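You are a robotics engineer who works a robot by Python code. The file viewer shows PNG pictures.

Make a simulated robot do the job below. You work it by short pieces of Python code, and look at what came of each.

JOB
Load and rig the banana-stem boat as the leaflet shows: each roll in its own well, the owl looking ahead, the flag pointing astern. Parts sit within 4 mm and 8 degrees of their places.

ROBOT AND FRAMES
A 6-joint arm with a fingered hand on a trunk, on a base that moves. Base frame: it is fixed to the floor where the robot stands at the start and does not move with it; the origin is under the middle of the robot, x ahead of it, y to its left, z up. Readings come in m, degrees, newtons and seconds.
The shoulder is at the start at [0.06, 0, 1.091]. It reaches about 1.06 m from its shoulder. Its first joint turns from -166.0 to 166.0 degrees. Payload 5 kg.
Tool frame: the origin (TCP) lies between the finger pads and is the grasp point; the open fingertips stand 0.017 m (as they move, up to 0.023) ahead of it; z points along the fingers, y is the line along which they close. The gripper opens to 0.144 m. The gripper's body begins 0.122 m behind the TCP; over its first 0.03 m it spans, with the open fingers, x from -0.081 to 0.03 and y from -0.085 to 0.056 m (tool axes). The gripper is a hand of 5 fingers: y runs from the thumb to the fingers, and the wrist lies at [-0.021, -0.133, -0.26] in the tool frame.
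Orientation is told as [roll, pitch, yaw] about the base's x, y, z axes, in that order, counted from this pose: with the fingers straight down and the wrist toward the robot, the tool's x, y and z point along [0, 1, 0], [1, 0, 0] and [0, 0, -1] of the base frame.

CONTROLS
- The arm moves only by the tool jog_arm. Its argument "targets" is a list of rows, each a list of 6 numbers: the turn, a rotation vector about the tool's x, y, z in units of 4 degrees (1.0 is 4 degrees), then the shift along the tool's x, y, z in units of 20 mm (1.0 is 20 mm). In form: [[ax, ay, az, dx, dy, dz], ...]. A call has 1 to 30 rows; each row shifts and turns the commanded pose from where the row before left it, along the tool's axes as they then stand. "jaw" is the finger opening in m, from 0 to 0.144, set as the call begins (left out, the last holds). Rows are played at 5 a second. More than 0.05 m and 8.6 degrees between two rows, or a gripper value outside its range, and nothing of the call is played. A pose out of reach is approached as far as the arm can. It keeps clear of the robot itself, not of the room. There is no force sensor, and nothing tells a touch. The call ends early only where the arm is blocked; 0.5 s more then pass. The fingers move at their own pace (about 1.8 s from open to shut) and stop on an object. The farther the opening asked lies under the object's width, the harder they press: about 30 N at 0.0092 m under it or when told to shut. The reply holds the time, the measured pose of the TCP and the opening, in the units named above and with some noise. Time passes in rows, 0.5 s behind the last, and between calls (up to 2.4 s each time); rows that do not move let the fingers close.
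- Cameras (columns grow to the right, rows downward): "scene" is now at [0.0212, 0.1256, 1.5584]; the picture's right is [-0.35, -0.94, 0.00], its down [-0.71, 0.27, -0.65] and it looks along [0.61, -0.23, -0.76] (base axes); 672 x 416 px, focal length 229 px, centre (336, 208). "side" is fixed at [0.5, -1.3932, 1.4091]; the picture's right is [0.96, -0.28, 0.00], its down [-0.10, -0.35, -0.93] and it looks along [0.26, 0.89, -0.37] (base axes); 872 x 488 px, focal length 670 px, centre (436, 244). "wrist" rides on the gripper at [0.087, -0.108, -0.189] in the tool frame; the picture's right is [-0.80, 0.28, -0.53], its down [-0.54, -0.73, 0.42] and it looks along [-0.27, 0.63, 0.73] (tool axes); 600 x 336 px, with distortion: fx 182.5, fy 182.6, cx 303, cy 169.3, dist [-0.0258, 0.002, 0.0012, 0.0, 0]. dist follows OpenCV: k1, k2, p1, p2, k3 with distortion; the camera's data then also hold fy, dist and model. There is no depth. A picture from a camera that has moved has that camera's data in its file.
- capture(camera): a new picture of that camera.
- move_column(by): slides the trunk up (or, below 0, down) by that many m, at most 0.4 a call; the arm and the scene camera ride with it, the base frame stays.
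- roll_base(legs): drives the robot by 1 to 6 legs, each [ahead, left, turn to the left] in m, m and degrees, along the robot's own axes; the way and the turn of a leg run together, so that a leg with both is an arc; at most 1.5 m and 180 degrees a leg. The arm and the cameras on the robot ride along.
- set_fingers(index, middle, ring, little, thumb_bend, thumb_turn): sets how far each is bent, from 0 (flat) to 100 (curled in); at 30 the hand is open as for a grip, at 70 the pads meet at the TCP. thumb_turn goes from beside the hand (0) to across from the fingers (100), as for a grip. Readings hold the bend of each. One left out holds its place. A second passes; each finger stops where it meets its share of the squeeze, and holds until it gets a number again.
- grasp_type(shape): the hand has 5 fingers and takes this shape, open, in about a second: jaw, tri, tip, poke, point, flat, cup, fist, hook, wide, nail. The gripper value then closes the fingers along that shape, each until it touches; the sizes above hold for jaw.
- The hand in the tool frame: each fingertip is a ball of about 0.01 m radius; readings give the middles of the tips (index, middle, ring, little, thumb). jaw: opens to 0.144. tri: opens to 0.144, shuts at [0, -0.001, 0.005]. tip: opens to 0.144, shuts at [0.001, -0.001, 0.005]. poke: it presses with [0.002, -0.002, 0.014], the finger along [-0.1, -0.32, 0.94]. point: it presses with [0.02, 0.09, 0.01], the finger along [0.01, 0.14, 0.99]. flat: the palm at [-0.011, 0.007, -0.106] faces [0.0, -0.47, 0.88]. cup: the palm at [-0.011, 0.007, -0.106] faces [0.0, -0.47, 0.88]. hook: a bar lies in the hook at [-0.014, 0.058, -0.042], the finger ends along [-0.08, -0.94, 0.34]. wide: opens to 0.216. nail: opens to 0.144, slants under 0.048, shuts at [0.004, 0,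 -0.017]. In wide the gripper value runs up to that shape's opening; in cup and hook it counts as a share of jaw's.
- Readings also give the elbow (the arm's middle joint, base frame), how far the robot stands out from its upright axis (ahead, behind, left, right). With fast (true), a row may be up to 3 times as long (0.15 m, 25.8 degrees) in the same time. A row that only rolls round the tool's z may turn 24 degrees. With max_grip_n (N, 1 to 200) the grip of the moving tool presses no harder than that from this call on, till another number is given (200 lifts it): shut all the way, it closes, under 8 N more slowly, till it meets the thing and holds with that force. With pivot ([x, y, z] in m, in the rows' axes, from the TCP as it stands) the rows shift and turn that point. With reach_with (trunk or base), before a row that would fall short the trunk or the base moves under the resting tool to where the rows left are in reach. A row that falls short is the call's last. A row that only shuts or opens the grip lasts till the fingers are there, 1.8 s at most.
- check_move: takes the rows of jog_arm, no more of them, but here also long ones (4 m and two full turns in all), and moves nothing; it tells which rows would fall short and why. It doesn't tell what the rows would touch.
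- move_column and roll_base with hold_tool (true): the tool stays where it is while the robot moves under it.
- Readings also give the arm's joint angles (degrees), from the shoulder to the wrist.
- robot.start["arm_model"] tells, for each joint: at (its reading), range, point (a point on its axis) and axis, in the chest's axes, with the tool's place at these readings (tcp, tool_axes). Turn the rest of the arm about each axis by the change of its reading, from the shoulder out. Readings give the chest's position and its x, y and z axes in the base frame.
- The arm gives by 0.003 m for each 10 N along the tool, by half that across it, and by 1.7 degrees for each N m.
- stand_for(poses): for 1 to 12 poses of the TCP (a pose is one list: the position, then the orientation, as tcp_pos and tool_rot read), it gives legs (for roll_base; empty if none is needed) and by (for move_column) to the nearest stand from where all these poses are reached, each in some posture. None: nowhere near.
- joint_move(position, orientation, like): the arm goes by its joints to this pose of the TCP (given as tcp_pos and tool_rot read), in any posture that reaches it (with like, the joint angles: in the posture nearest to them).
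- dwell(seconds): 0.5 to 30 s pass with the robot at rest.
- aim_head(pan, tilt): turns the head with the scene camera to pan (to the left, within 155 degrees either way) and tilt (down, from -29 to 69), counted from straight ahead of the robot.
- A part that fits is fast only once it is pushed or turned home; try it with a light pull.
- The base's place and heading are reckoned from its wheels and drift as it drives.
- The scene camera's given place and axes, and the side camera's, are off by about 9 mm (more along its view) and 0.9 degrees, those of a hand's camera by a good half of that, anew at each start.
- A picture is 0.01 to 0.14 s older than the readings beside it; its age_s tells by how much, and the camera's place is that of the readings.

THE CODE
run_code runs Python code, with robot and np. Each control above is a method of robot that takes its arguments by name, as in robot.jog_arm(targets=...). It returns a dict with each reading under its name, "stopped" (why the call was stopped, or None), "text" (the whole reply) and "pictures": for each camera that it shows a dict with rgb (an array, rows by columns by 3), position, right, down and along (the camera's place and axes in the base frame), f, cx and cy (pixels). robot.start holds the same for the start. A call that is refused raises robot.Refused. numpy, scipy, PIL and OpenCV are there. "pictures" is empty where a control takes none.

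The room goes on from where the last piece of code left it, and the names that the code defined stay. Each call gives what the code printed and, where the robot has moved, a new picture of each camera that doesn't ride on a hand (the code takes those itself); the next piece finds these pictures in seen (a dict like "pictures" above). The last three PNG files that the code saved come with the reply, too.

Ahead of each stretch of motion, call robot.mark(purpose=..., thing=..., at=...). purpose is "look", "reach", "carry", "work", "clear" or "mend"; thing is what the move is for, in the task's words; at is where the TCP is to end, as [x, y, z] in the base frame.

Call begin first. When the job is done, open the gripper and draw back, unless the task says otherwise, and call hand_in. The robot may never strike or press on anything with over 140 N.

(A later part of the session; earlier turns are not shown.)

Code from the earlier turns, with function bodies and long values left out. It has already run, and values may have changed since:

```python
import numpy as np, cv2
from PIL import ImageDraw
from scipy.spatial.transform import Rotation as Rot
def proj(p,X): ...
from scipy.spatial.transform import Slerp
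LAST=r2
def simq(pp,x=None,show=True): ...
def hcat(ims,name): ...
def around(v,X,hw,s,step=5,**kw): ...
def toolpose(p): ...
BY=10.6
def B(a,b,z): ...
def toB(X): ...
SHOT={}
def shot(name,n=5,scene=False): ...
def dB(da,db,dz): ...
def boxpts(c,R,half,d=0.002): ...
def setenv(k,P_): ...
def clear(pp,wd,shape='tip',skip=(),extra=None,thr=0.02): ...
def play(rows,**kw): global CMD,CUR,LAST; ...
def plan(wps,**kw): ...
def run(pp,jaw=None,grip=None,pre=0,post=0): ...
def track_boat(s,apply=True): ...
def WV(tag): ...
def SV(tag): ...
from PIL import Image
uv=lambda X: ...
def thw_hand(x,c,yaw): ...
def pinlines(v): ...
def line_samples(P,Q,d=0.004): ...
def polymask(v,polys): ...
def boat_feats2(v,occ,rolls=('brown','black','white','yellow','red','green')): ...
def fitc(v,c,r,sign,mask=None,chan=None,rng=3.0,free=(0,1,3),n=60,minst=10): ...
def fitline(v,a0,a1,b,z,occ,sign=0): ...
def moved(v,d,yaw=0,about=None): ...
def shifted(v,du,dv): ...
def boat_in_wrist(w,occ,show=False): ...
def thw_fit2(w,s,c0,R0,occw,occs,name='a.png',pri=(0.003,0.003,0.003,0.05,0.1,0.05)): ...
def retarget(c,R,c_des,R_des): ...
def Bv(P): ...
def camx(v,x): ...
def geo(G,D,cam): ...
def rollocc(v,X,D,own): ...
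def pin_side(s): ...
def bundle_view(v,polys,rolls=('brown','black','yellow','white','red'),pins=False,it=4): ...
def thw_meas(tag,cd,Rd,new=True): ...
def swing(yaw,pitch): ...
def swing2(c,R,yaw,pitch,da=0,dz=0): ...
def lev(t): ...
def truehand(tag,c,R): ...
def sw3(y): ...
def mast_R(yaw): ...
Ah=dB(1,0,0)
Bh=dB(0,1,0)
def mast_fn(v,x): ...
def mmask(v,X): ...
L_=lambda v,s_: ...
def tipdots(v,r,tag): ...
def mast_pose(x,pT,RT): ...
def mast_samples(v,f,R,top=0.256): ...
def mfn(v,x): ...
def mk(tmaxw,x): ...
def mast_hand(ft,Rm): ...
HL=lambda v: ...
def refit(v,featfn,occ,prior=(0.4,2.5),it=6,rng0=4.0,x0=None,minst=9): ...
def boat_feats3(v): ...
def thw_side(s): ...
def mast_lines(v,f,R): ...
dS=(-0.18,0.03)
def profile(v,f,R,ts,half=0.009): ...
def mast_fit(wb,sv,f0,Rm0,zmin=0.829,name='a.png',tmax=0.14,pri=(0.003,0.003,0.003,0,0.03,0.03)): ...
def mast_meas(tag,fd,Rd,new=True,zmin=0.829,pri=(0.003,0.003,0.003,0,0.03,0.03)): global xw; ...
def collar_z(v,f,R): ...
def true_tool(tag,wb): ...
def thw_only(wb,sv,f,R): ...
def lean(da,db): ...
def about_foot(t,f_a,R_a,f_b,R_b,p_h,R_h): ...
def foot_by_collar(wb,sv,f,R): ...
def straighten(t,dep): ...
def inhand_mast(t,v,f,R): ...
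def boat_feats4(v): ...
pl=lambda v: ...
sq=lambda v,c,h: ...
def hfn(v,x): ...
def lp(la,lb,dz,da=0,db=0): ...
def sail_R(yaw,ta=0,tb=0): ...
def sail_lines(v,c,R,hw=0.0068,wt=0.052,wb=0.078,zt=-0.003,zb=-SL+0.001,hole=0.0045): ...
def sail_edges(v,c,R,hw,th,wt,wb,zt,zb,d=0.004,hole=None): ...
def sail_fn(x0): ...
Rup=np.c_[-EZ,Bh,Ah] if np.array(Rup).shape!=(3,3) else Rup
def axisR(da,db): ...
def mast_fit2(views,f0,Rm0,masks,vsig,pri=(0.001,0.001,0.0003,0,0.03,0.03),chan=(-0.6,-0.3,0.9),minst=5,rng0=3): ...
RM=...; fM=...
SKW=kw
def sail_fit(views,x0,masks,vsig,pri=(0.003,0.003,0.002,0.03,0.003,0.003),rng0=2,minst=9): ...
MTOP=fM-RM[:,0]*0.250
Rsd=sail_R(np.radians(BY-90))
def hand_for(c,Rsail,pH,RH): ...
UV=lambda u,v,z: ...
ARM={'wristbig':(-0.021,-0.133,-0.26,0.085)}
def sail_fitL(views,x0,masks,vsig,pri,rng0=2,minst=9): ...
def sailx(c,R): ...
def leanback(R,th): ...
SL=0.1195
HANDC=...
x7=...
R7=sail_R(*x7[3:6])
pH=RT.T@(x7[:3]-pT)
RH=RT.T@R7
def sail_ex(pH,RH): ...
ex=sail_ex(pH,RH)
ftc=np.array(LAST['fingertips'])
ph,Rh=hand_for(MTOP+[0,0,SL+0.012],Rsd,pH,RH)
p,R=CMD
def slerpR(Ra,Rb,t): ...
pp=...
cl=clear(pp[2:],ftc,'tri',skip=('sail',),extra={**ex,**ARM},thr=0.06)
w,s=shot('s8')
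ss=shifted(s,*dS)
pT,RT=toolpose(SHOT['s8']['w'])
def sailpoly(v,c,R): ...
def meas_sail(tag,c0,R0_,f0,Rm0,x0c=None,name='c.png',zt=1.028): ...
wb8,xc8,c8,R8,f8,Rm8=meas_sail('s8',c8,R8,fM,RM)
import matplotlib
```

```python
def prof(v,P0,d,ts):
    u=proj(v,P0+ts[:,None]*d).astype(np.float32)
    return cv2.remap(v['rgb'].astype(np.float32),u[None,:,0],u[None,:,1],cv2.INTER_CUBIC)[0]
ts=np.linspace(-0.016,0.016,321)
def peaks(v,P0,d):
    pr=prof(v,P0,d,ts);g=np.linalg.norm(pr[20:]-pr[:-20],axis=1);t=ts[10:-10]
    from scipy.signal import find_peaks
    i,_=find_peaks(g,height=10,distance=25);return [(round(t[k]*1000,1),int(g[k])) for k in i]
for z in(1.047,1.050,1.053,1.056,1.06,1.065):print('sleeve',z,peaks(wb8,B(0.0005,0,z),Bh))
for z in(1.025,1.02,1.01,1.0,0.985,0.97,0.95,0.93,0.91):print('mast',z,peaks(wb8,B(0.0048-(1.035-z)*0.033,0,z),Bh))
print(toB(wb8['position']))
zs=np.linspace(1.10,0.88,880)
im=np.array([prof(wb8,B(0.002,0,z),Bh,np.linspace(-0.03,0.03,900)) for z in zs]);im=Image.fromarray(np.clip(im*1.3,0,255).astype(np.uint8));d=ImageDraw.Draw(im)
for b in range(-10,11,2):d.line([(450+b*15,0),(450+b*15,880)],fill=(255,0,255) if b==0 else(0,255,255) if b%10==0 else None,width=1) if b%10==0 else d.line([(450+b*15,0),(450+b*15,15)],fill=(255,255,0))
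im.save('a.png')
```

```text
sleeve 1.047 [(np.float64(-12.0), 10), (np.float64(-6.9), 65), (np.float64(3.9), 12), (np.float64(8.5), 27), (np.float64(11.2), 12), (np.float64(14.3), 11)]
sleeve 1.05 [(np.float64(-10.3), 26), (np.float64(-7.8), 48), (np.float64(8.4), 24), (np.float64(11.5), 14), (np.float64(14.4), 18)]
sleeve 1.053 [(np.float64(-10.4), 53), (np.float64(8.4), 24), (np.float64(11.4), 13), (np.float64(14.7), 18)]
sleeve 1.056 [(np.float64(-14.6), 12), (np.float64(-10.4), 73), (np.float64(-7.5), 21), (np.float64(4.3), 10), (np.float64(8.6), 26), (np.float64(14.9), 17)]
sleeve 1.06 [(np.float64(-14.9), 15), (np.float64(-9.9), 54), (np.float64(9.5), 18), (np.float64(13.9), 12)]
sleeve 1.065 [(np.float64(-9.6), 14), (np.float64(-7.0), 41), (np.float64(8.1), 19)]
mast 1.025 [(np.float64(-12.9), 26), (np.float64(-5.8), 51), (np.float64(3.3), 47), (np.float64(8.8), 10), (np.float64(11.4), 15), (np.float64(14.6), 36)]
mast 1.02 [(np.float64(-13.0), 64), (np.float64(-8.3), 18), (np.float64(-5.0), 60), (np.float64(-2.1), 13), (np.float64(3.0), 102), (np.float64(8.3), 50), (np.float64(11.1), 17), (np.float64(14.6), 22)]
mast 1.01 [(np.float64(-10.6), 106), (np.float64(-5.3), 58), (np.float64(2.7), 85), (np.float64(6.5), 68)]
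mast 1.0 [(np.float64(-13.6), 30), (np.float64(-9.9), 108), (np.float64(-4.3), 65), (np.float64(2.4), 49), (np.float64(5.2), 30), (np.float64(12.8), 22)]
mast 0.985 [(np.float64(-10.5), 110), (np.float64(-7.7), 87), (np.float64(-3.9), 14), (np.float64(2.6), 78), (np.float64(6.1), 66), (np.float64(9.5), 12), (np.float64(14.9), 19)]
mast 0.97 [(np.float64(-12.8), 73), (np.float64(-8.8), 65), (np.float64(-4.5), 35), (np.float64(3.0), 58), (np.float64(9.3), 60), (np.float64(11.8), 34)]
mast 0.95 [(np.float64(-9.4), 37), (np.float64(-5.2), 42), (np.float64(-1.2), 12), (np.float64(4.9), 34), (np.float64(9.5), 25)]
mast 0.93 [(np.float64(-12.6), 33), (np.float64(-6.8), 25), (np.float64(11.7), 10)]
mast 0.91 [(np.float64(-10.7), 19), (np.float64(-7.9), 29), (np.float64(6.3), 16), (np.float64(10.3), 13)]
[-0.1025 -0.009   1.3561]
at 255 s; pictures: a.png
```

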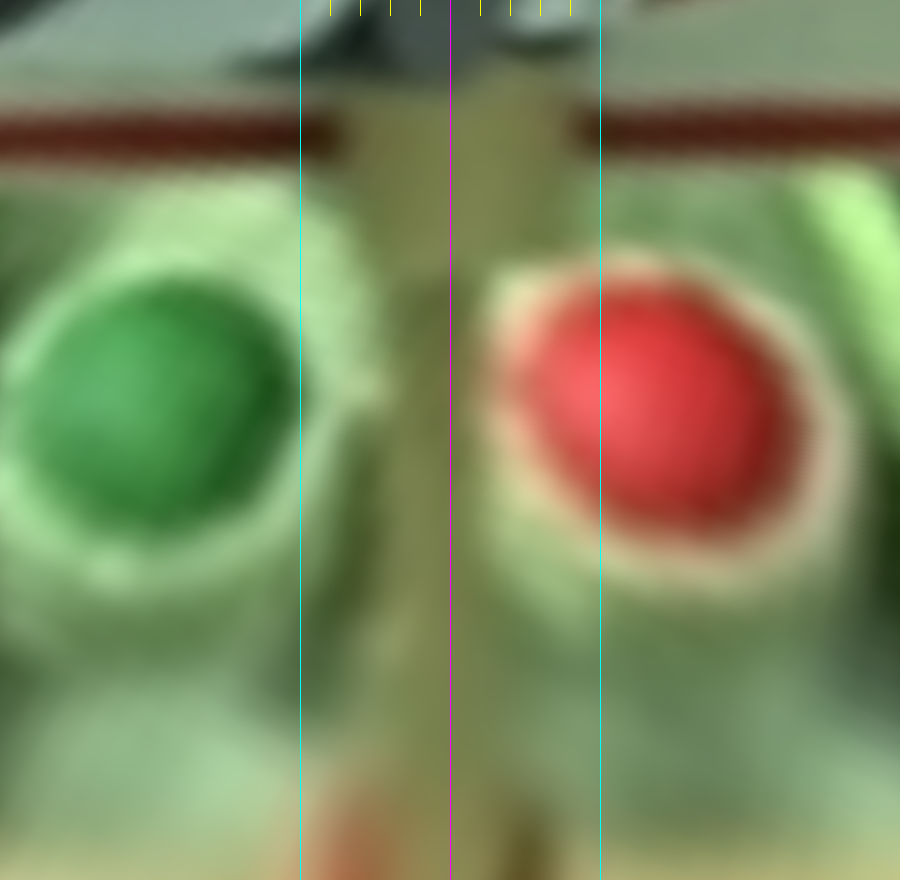

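```python
bot=c8-R8[:,2]*SL
botd=bot+dB(0.0026,-0.00185,0);botd[2]=1.0388
Rd=axisR(0.5,0)@Rsd
p1,R1=retarget(bot,R8,botd+[0,0,0.004],Rd);p2,R2_=retarget(bot,R8,botd,Rd)
p,R=CMD
pp=[((p+p1)/2,slerpR(R,R1,0.5)),(p1,R1),((p1+p2)/2,R1),(p2,R1)]
r=run(pp)
w,s=shot('s9')
wb9,xc9,c9,R9,f9,Rm9=meas_sail('s9',botd+Rd[:,2]*SL,Rd,f8,Rm8,x0c=xc8,zt=1.025)
for z in(1.040,1.043,1.046,1.05,1.055):print('sleeve',z,[(float(a),b) for a,b in peaks(wb9,B(0.003,0,z),Bh)])
for z in(1.02,1.01,1.0,0.985,0.97):print('mast',z,[(float(a),b) for a,b in peaks(wb9,B(0.0058-(1.035-z)*0.035,0,z),Bh)])
```

```text
t 255.8 cmd [ 0.9844 -0.3782  1.1448] pic-cmd [-1.7 -0.7  1. ] read-cmd [0.4 0.1 0.4] drot [ 0.08 -0.09 -0.2 ] w 0.0082 stopped None q [ 11.9   1.7 102.7 -54.4  58.4  82.3] chest z 1.0911
  view corr [-0.06 -0.44 -0.16  0.34  1.88  2.39] [10, 24, 6, 24, 21, 24, 23, 6, 24, 223] 0.22
  fit [-0.0002 -0.0001 -0.      0.      0.0041  0.0024] sd [0.0003 0.0004 0.0002 0.0026 0.0018] n [86, 146] res 0.14 view shifts [[-0.0, -0.0, -0.0], [0.0, -0.0, -0.0]]
  foot [  0.94  -1.19 785.5 ] lean a,b deg [ 2.3  -0.18] thwart [  2.63  -1.32 827.7 ] top [  10.89   -1.96 1033.5 ]
  fit [ 0.9838 -0.3804  1.1587 -1.3912  0.0293  0.0022  0.007   0.0011  0.0513  0.079  -0.0024 -0.1165] sd [0.0003 0.0008 0.0003 0.0027 0.0072 0.0031] n [64, 93] res 0.17 view shifts [[-0.0, 0.0, -0.0], [0.2, -0.1, 0.1]]
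  sleeve bottom [   9.3    -1.29 1039.22] mast axis there [  11.12   -1.98 1039.22] lean [ 1.67 -0.18] yaw off -0.22
sleeve 1.04 [(-9.2, 60), (-4.3, 11), (6.1, 24), (12.1, 10)]
sleeve 1.043 [(-9.1, 61), (-5.6, 11), (5.9, 26), (9.0, 15), (12.3, 10)]
sleeve 1.046 [(-14.9, 10), (-9.3, 63), (5.7, 29), (9.1, 16), (12.9, 15)]
sleeve 1.05 [(-11.8, 17), (-9.1, 65), (1.7, 10), (5.7, 32), (9.7, 10), (12.6, 14)]
sleeve 1.055 [(-12.2, 13), (-9.5, 17), (1.9, 10), (5.7, 12), (13.5, 12)]
mast 1.02 [(-13.4, 56), (-9.5, 35), (-5.1, 48), (2.8, 55), (8.9, 31)]
mast 1.01 [(-11.0, 110), (-5.7, 71), (2.1, 70), (6.1, 54), (12.3, 13), (14.8, 16)]
mast 1.0 [(-13.4, 38), (-9.8, 120), (-6.1, 68), (1.9, 57), (5.0, 36), (7.5, 17), (12.2, 18), (14.9, 18)]
mast 0.985 [(-13.6, 23), (-9.9, 106), (-6.6, 70), (2.0, 86), (5.8, 72), (9.1, 18), (13.8, 19)]
mast 0.97 [(-14.1, 75), (-11.5, 40), (-7.8, 78), (-4.4, 23), (2.6, 74), (8.3, 77), (11.0, 33)]
at 256 s; pictures: scene, side, c.png
```

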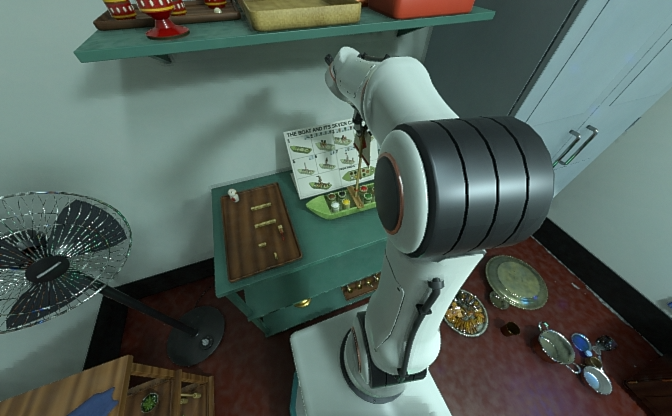

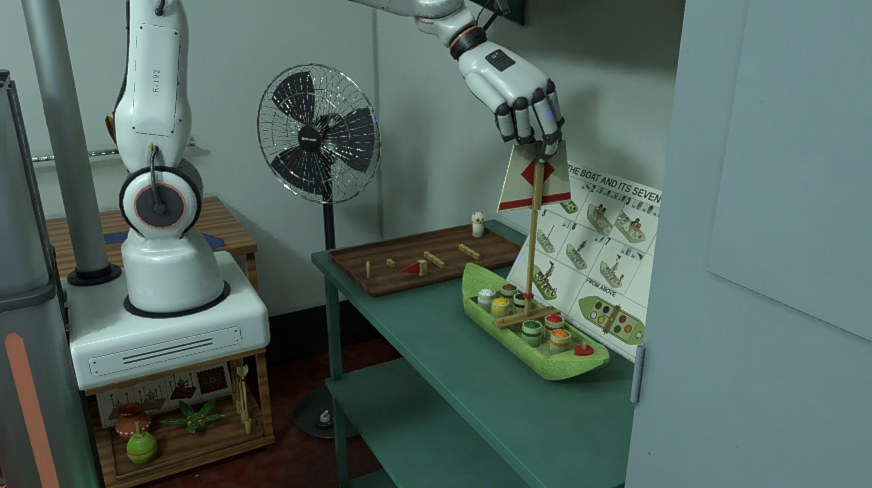

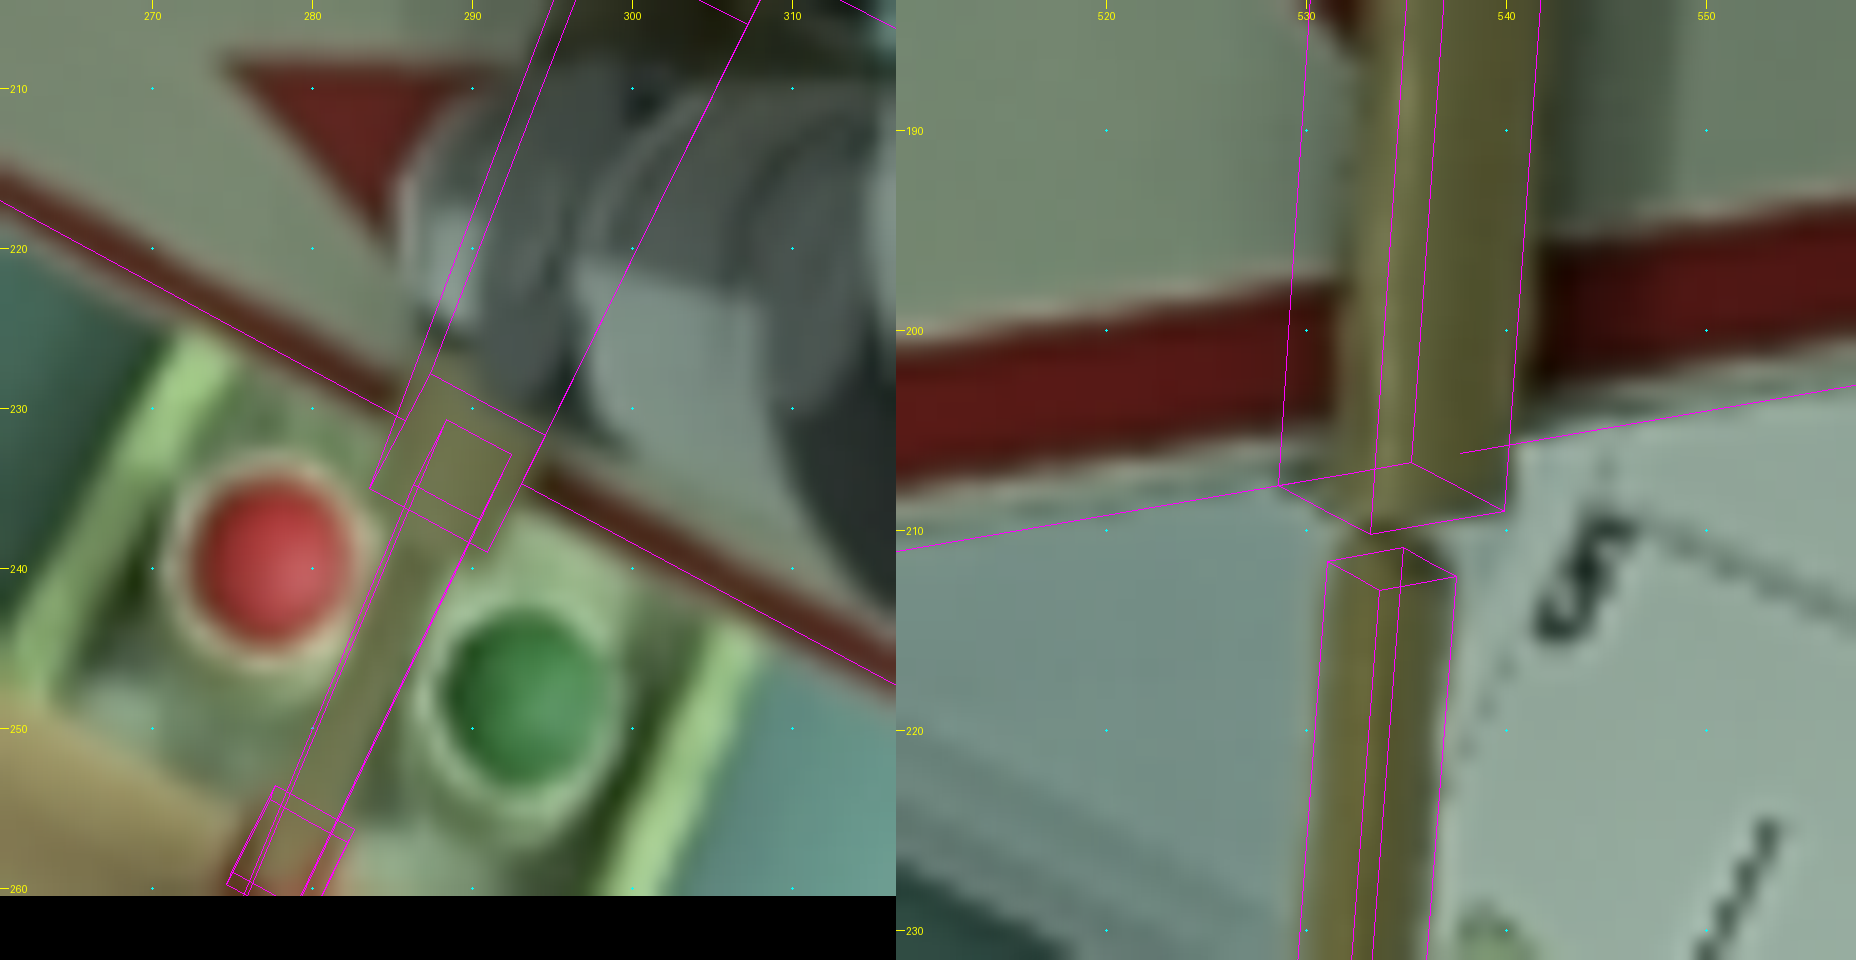

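```python
p,R=CMD
pp=[(p+dB(0.0005,0,-z),R) for z in(0.0015,0.0035,0.0055,0.008,0.011,0.014)]
r=run(pp)
w,s=shot('s10');print(LAST['fingertips'])
wb10,xc10,c10,R10,f10,Rm10=meas_sail('s10',c9+[0,0,-0.014],axisR(0.6,0)@Rsd,f9,Rm9,x0c=xc9,zt=1.015)
```

```text
t 257.5 cmd [ 0.9845 -0.3787  1.1308] pic-cmd [ 0.6 -0.5  0.4] read-cmd [ 0.5 -0.7  0.2] drot [ 0.04 -0.11 -0.15] w 0.0073 stopped None q [ 11.9   2.1 104.3 -54.9  56.6  84.5] chest z 1.091
[[0.0119, 0.0119, 0.0044], [-0.0115, 0.014, 0.0048], [-0.0356, -0.0061, -0.0926], [-0.052, -0.0081, -0.1], [0.0006, -0.0149, 0.0038]]
  view corr [-0.3  -0.11 -0.1   0.09  2.47  3.34] [15, 24, 6, 24, 22, 23, 23, 2, 21, 223] 0.21
  fit [-0.0004  0.      0.      0.      0.0045  0.0019] sd [0.0004 0.0005 0.0002 0.0035 0.0024] n [81, 66] res 0.23 view shifts [[-0.0, -0.0, -0.0], [-0.0, 0.0, 0.0]]
  foot [  0.86  -1.56 785.5 ] lean a,b deg [ 2.55 -0.29] thwart [  2.74  -1.77 827.7 ] top [  11.93   -2.81 1033.5 ]
  fit [ 0.9864 -0.3826  1.1449 -1.3772  0.0393 -0.0006  0.007   0.0011  0.0513  0.079  -0.0024 -0.1165] sd [0.0004 0.0005 0.0005 0.0038 0.0044 0.0048] n [35, 42] res 0.24 view shifts [[-0.0, 0.0, -0.0], [0.2, -0.1, 0.0]]
  sleeve bottom [  10.89    1.41 1025.54] mast axis there [  11.57   -2.77 1025.54] lean [ 2.21 -0.45] yaw off 0.58
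at 257 s; pictures: scene, side, c.png
```

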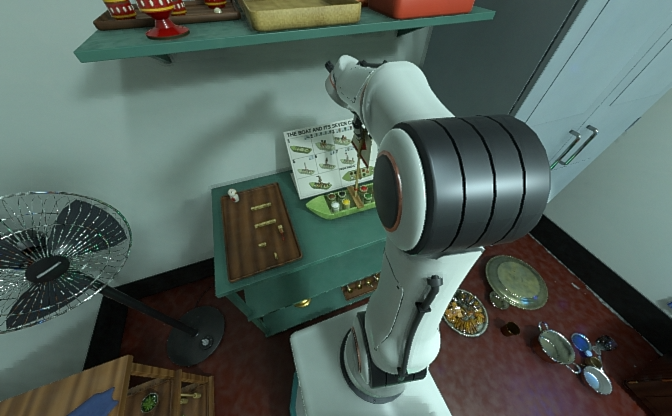

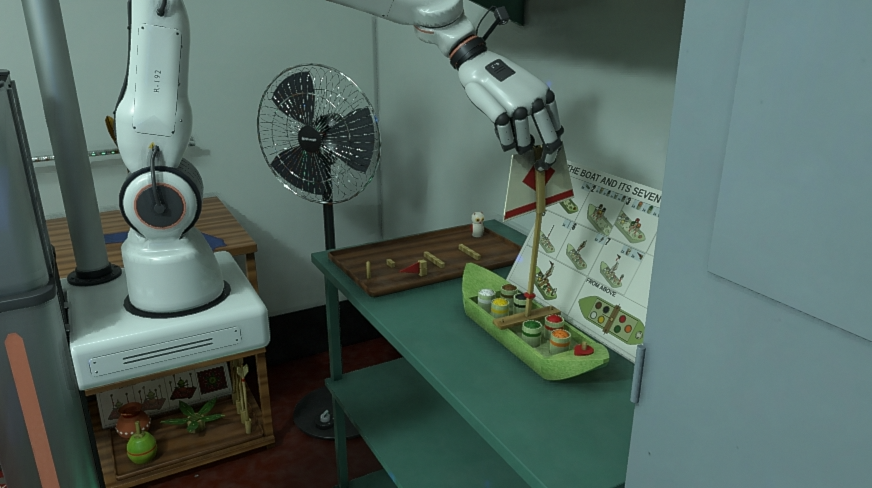

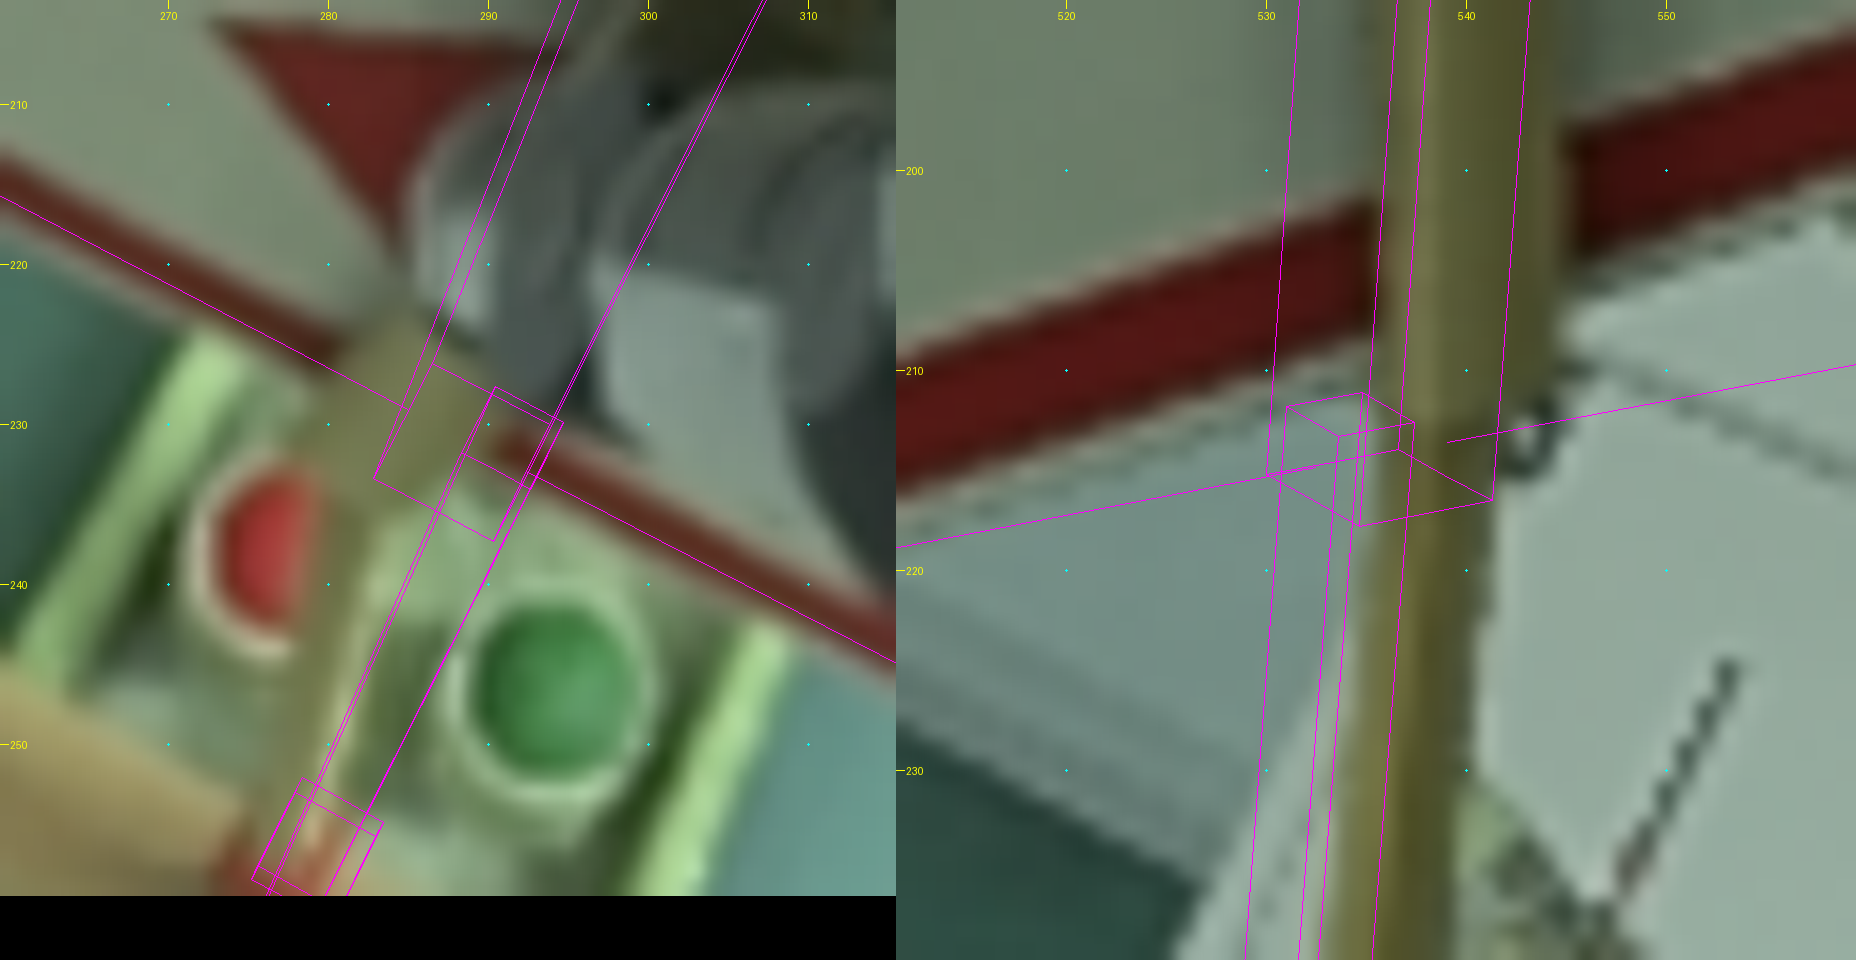

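```python
w=WV('s10');ss=shifted(SV('s10'),*dS)
print(track_boat(SV('s10')))
hcat([around(wb10,B(0,0,1.0),45,11,step=10,gamma=0.8),around(ss,B(0,0.005,1.07),55,9,step=10)],'a.png')
s9_=shifted(SV('s9'),*dS)
hcat([around(s9_,B(0,0,0.84),45,11,step=10),around(ss,B(0,0,0.84),45,11,step=10)],'b.png')
hcat([around(s9_,B(0.008,0.003,1.02),20,24,step=10),around(ss,B(0.008,0.003,1.02),20,24,step=10)],'c.png')
```

```text
boat moved (mm, mm, deg) [ 0.63  2.36 -0.27] res 0.57
[ 0.6342  2.3554 -0.2657]
at 257 s; pictures: a.png, b.png, c.png
```

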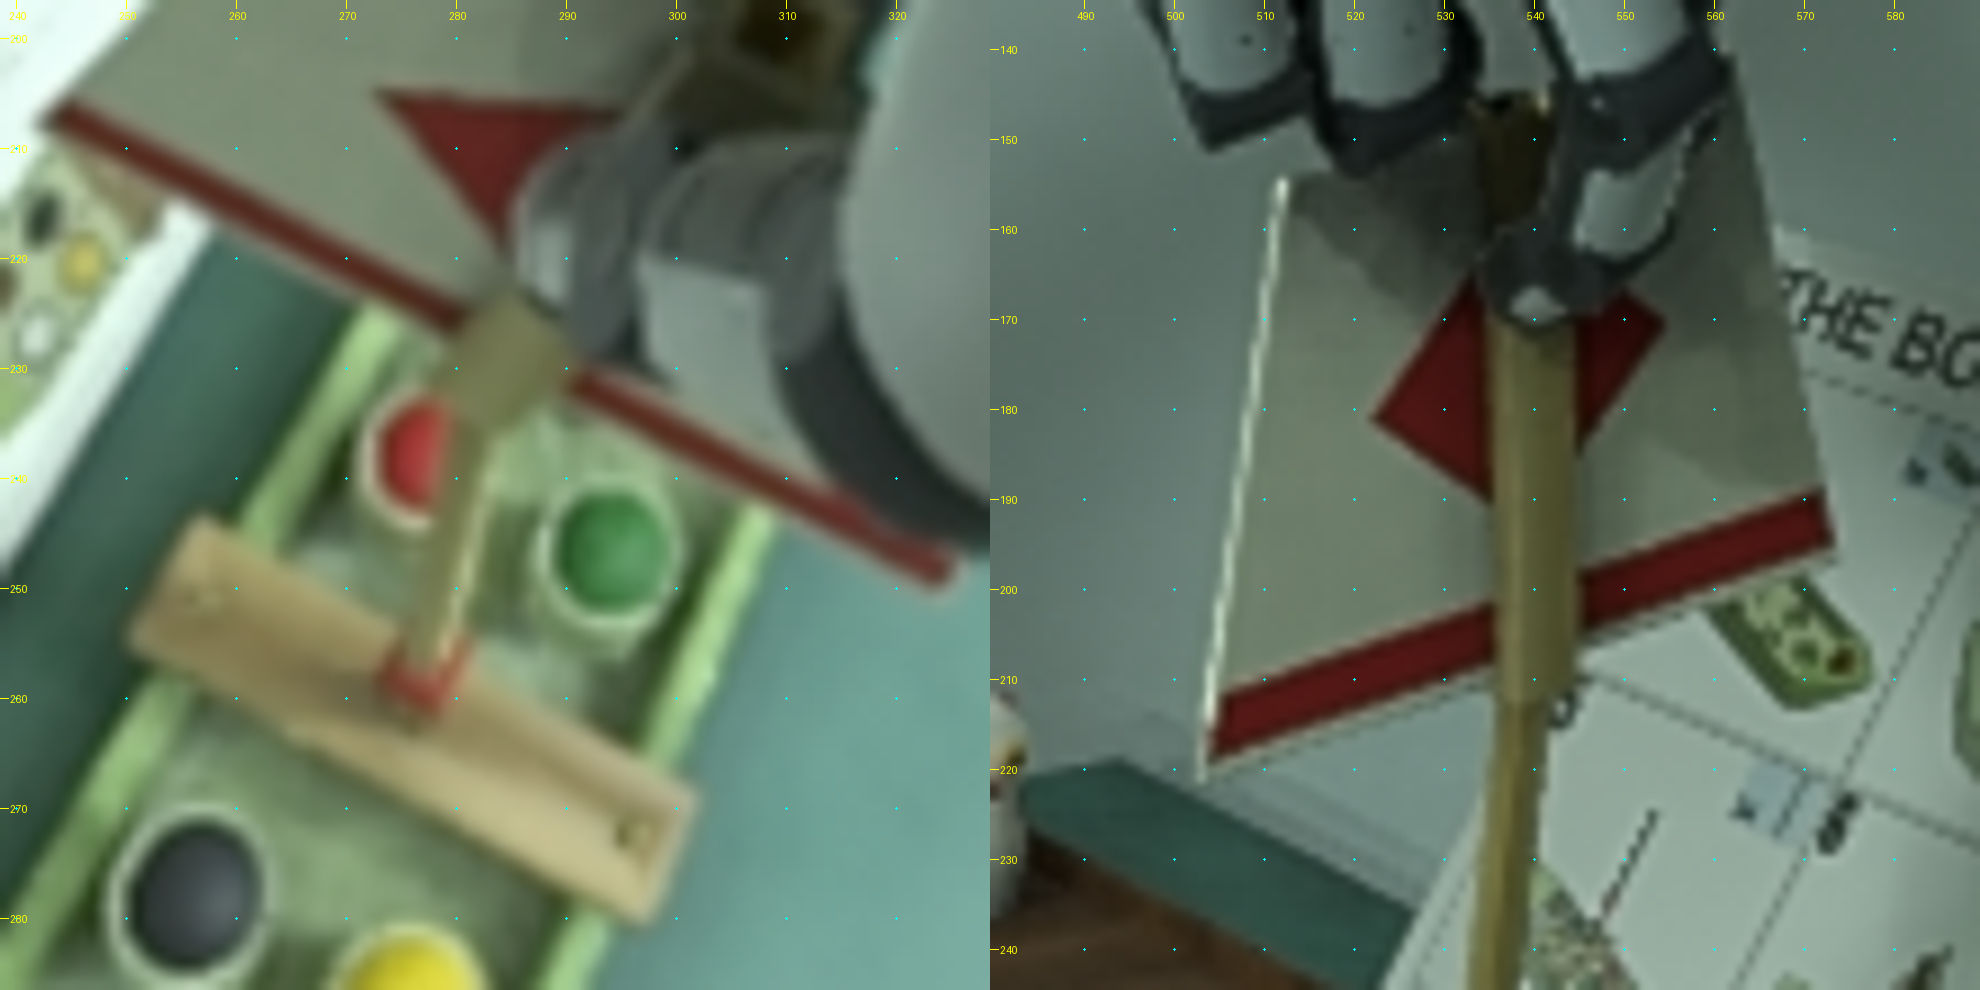

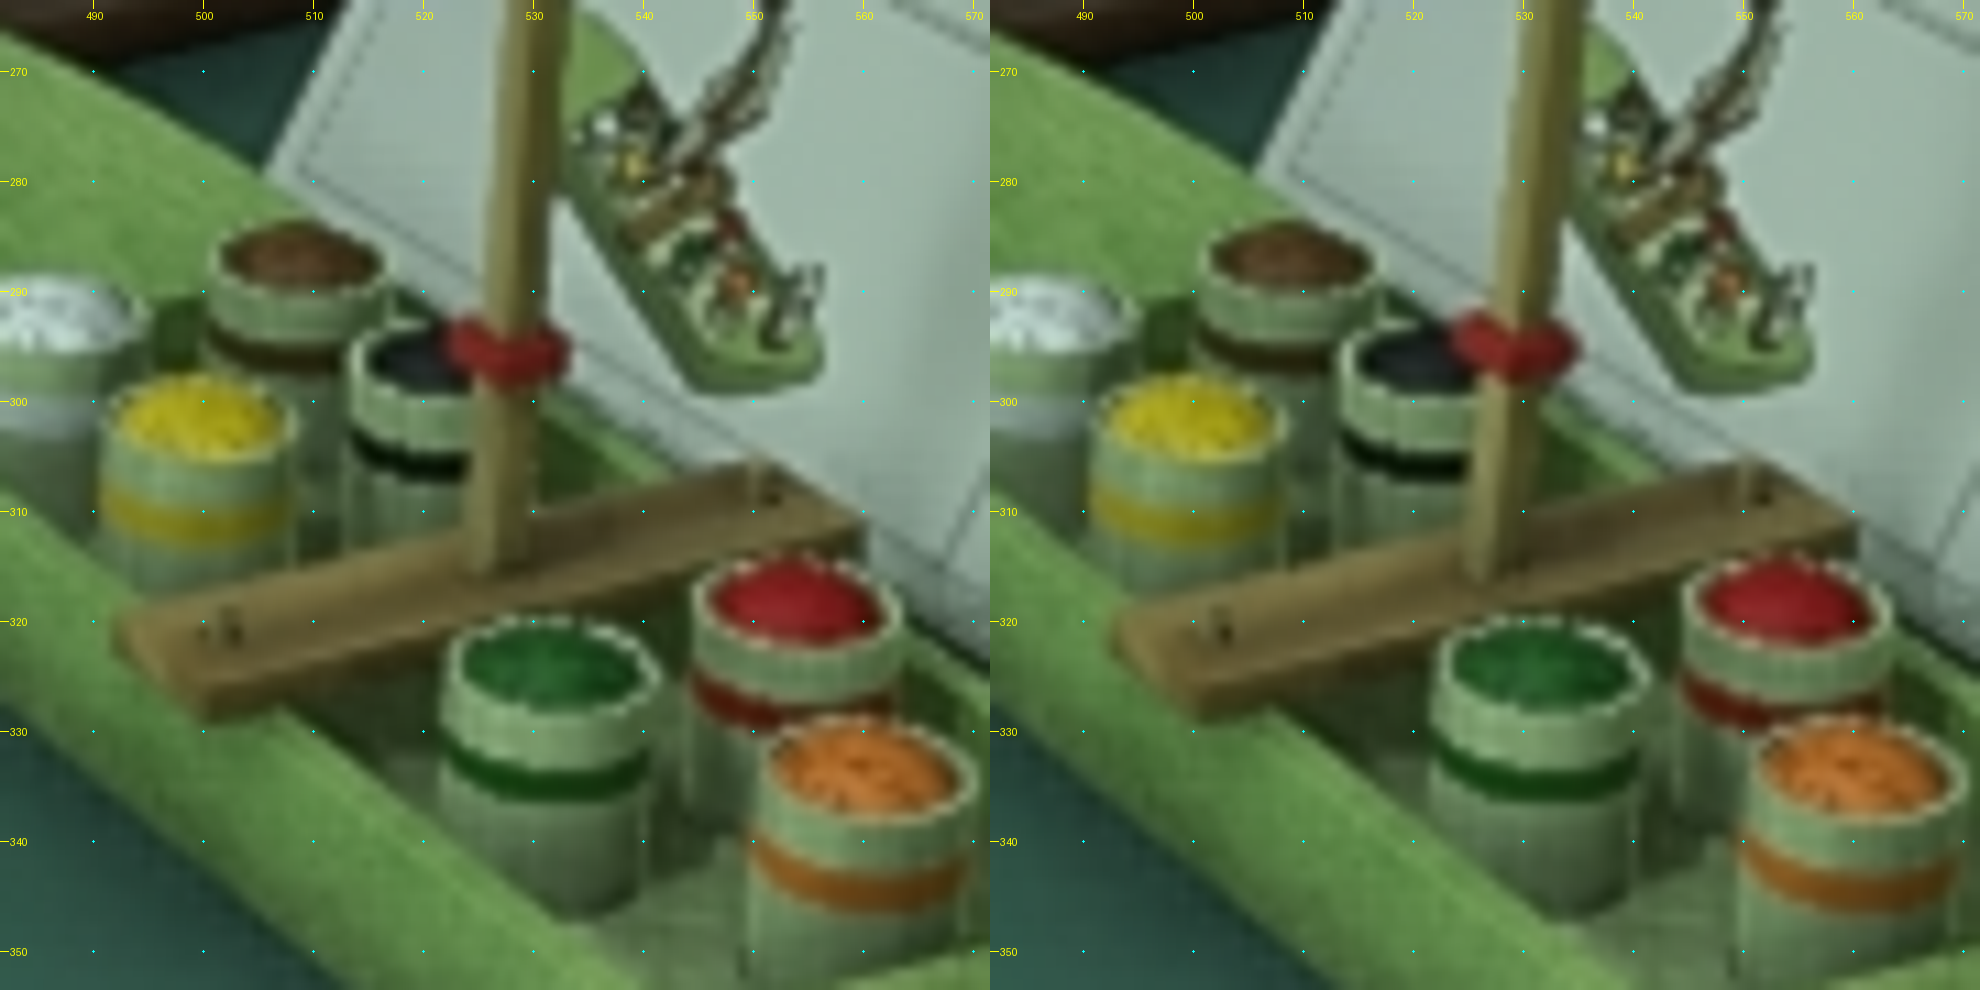

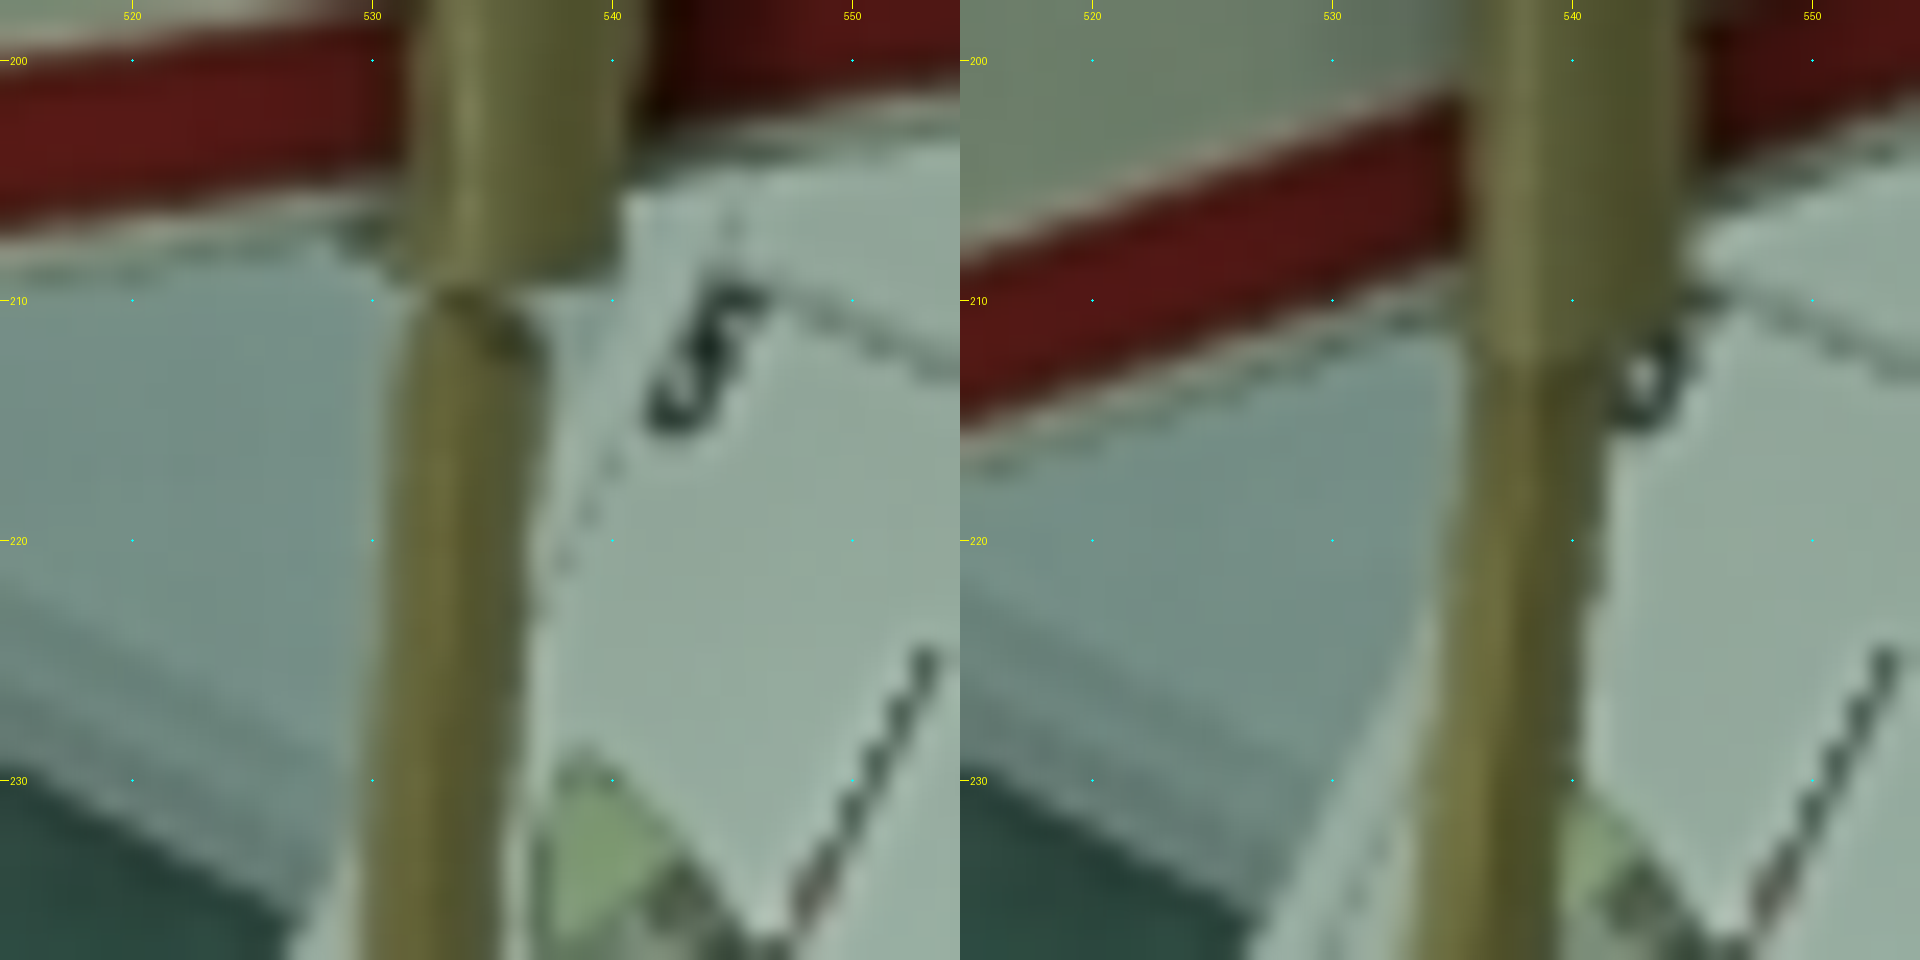

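```python
def ridge_twist(v,f,Rm,z0,z1,show=True):
    """mean profile across the mast in view v, in mm"""
    ax=-Rm[:,0];ts=np.linspace(-0.012,0.012,241);P=0;zs=np.linspace(z0,z1,60)
    for z in zs:
        m=f+ax*(z-f[2])/ax[2];d=np.cross(m-v['position'],ax);d/=np.linalg.norm(d);P=P+prof(v,m,d,ts)/len(zs)
    return ts*1000,P
f10,Rm10=mast_fit2([wb10,ss],B(0.0008,-0.0008,0.7855),axisR(1.8,2.2)@Rup,[lambda v,X:(X[:,2]>0.885)&(X[:,2]<1.02),lambda v,X:(X[:,2]>0.879)&(X[:,2]<1.025)],[0.0001,0.0002],chan=None,minst=7,rng0=2,pri=(0.0007,0.0007,0.0002,0,0.02,0.02))
Rg_=axisR(0.5,-5.5)@Rsd;bg=B(0.009,0.0095,1.034)
x10,sh10=sail_fit([wb10,ss],sailx(bg+Rg_[:,2]*SL,Rg_),[polymask(w,HANDC),lambda v,X:X[:,2]<1.11],[0.0001,0.0003],pri=(0.004,0.004,0.003,0.08,0.04,0.04),rng0=3)
c10=x10[:3];R10=sail_R(*x10[3:6]);bot=c10-R10[:,2]*SL
print('  sleeve bottom',(toB(bot)*1000).round(2),'lean',np.degrees([R10[:,2]@Ah,R10[:,2]@Bh]).round(2),'yaw off',round(np.degrees(x10[3])-(BY-90),2))
pT,RT=true_tool('s10',wb10);print('in tool',RT.T@(c10-pT)*1000,'was',pH*1000)
hcat([around(wb10,bot,45,11,step=10,gamma=0.8,lines=sail_lines(wb10,c10,R10,**SKW)+mast_lines(wb10,f10,Rm10)),around(ss,bot+[0,0,0.04],55,9,step=10,lines=sail_lines(ss,c10,R10,**SKW)+mast_lines(ss,f10,Rm10))],'c.png')
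ims=[]
for nm,v,f,Rm in[('s0',shifted(SV('s0'),*dS),fM,RM),('s8',shifted(SV('s8'),*dS),f8,Rm8),('s9',s9_,f9,Rm9),('s10',ss,f10,Rm10)]:
    t,P=ridge_twist(v,f,Rm,0.93,1.02);print(nm,'R',P[50:200:5,0].round(0).astype(int).tolist());print(nm,'B',P[50:200:5,2].round(0).astype(int).tolist())
    ims.append(np.tile(P[None],(60,1,1)))
print(t[50:200:5].round(1).tolist())
Image.fromarray(np.clip(np.vstack(ims)*1.4,0,255).astype(np.uint8)).resize((1205,480),Image.BICUBIC).save('a.png')
```

```text
fit [-0.0006 -0.0006  0.      0.     -0.0042 -0.0099] sd [0.0003 0.0005 0.0002 0.0029 0.0021] n [83, 145] res 0.15 view shifts [[-0.0, -0.0, 0.0], [0.1, -0.0, -0.0]]
  foot [  1.28  -1.54 785.5 ] lean a,b deg [1.56 2.77] thwart [  2.43   0.5  827.7 ] top [   8.04   10.45 1033.5 ]
  fit [ 0.9843 -0.3779  1.1534 -1.3444  0.0374 -0.0791  0.007   0.0011  0.0513  0.079  -0.0024 -0.1165] sd [0.0005 0.0004 0.0004 0.0034 0.0038 0.0043] n [38, 79] res 0.2 view shifts [[-0.0, 0.0, -0.0], [0.2, -0.0, 0.1]]
  sleeve bottom [   7.63    9.43 1034.35] lean [ 1.28 -4.84] yaw off 2.46
in tool [ 10.5017  -0.774  -24.6883] was [  5.5339   1.231  -12.8132]
s0 R [154, 151, 144, 134, 124, 115, 110, 108, 108, 108, 107, 104, 100, 94, 89, 84, 81, 79, 77, 76, 76, 77, 84, 97, 116, 137, 154, 162, 162, 158]
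s0 B [155, 147, 134, 117, 101, 86, 76, 69, 65, 63, 60, 58, 54, 50, 46, 43, 42, 42, 44, 46, 50, 55, 65, 83, 106, 131, 152, 163, 165, 162]
s8 R [144, 143, 138, 130, 122, 115, 110, 108, 107, 107, 106, 104, 100, 94, 89, 84, 81, 79, 78, 77, 76, 76, 81, 91, 107, 126, 142, 151, 152, 148]
s8 B [145, 139, 128, 114, 99, 86, 76, 69, 65, 62, 60, 58, 54, 50, 46, 43, 42, 42, 44, 46, 49, 53, 61, 76, 97, 119, 139, 151, 154, 152]
s9 R [144, 142, 137, 129, 120, 113, 107, 105, 104, 104, 103, 101, 98, 94, 89, 84, 81, 79, 78, 77, 76, 76, 80, 90, 106, 124, 140, 150, 152, 148]
s9 B [146, 140, 129, 115, 100, 86, 75, 68, 63, 60, 58, 56, 53, 50, 46, 43, 42, 42, 44, 46, 48, 52, 60, 74, 95, 117, 137, 149, 153, 151]
s10 R [149, 147, 141, 133, 123, 116, 111, 108, 107, 107, 107, 105, 101, 95, 89, 83, 80, 77, 76, 75, 74, 74, 76, 84, 98, 116, 133, 145, 150, 149]
s10 B [149, 142, 131, 117, 101, 88, 77, 70, 66, 64, 61, 59, 55, 51, 46, 42, 40, 40, 41, 43, 45, 49, 55, 67, 85, 107, 128, 143, 151, 152]
[-7.0, -6.5, -6.0, -5.5, -5.0, -4.5, -4.0, -3.5, -3.0, -2.5, -2.0, -1.5, -1.0, -0.5, 0.0, 0.5, 1.0, 1.5, 2.0, 2.5, 3.0, 3.5, 4.0, 4.5, 5.0, 5.5, 6.0, 6.5, 7.0, 7.5]
at 257 s; pictures: c.png, a.png
```

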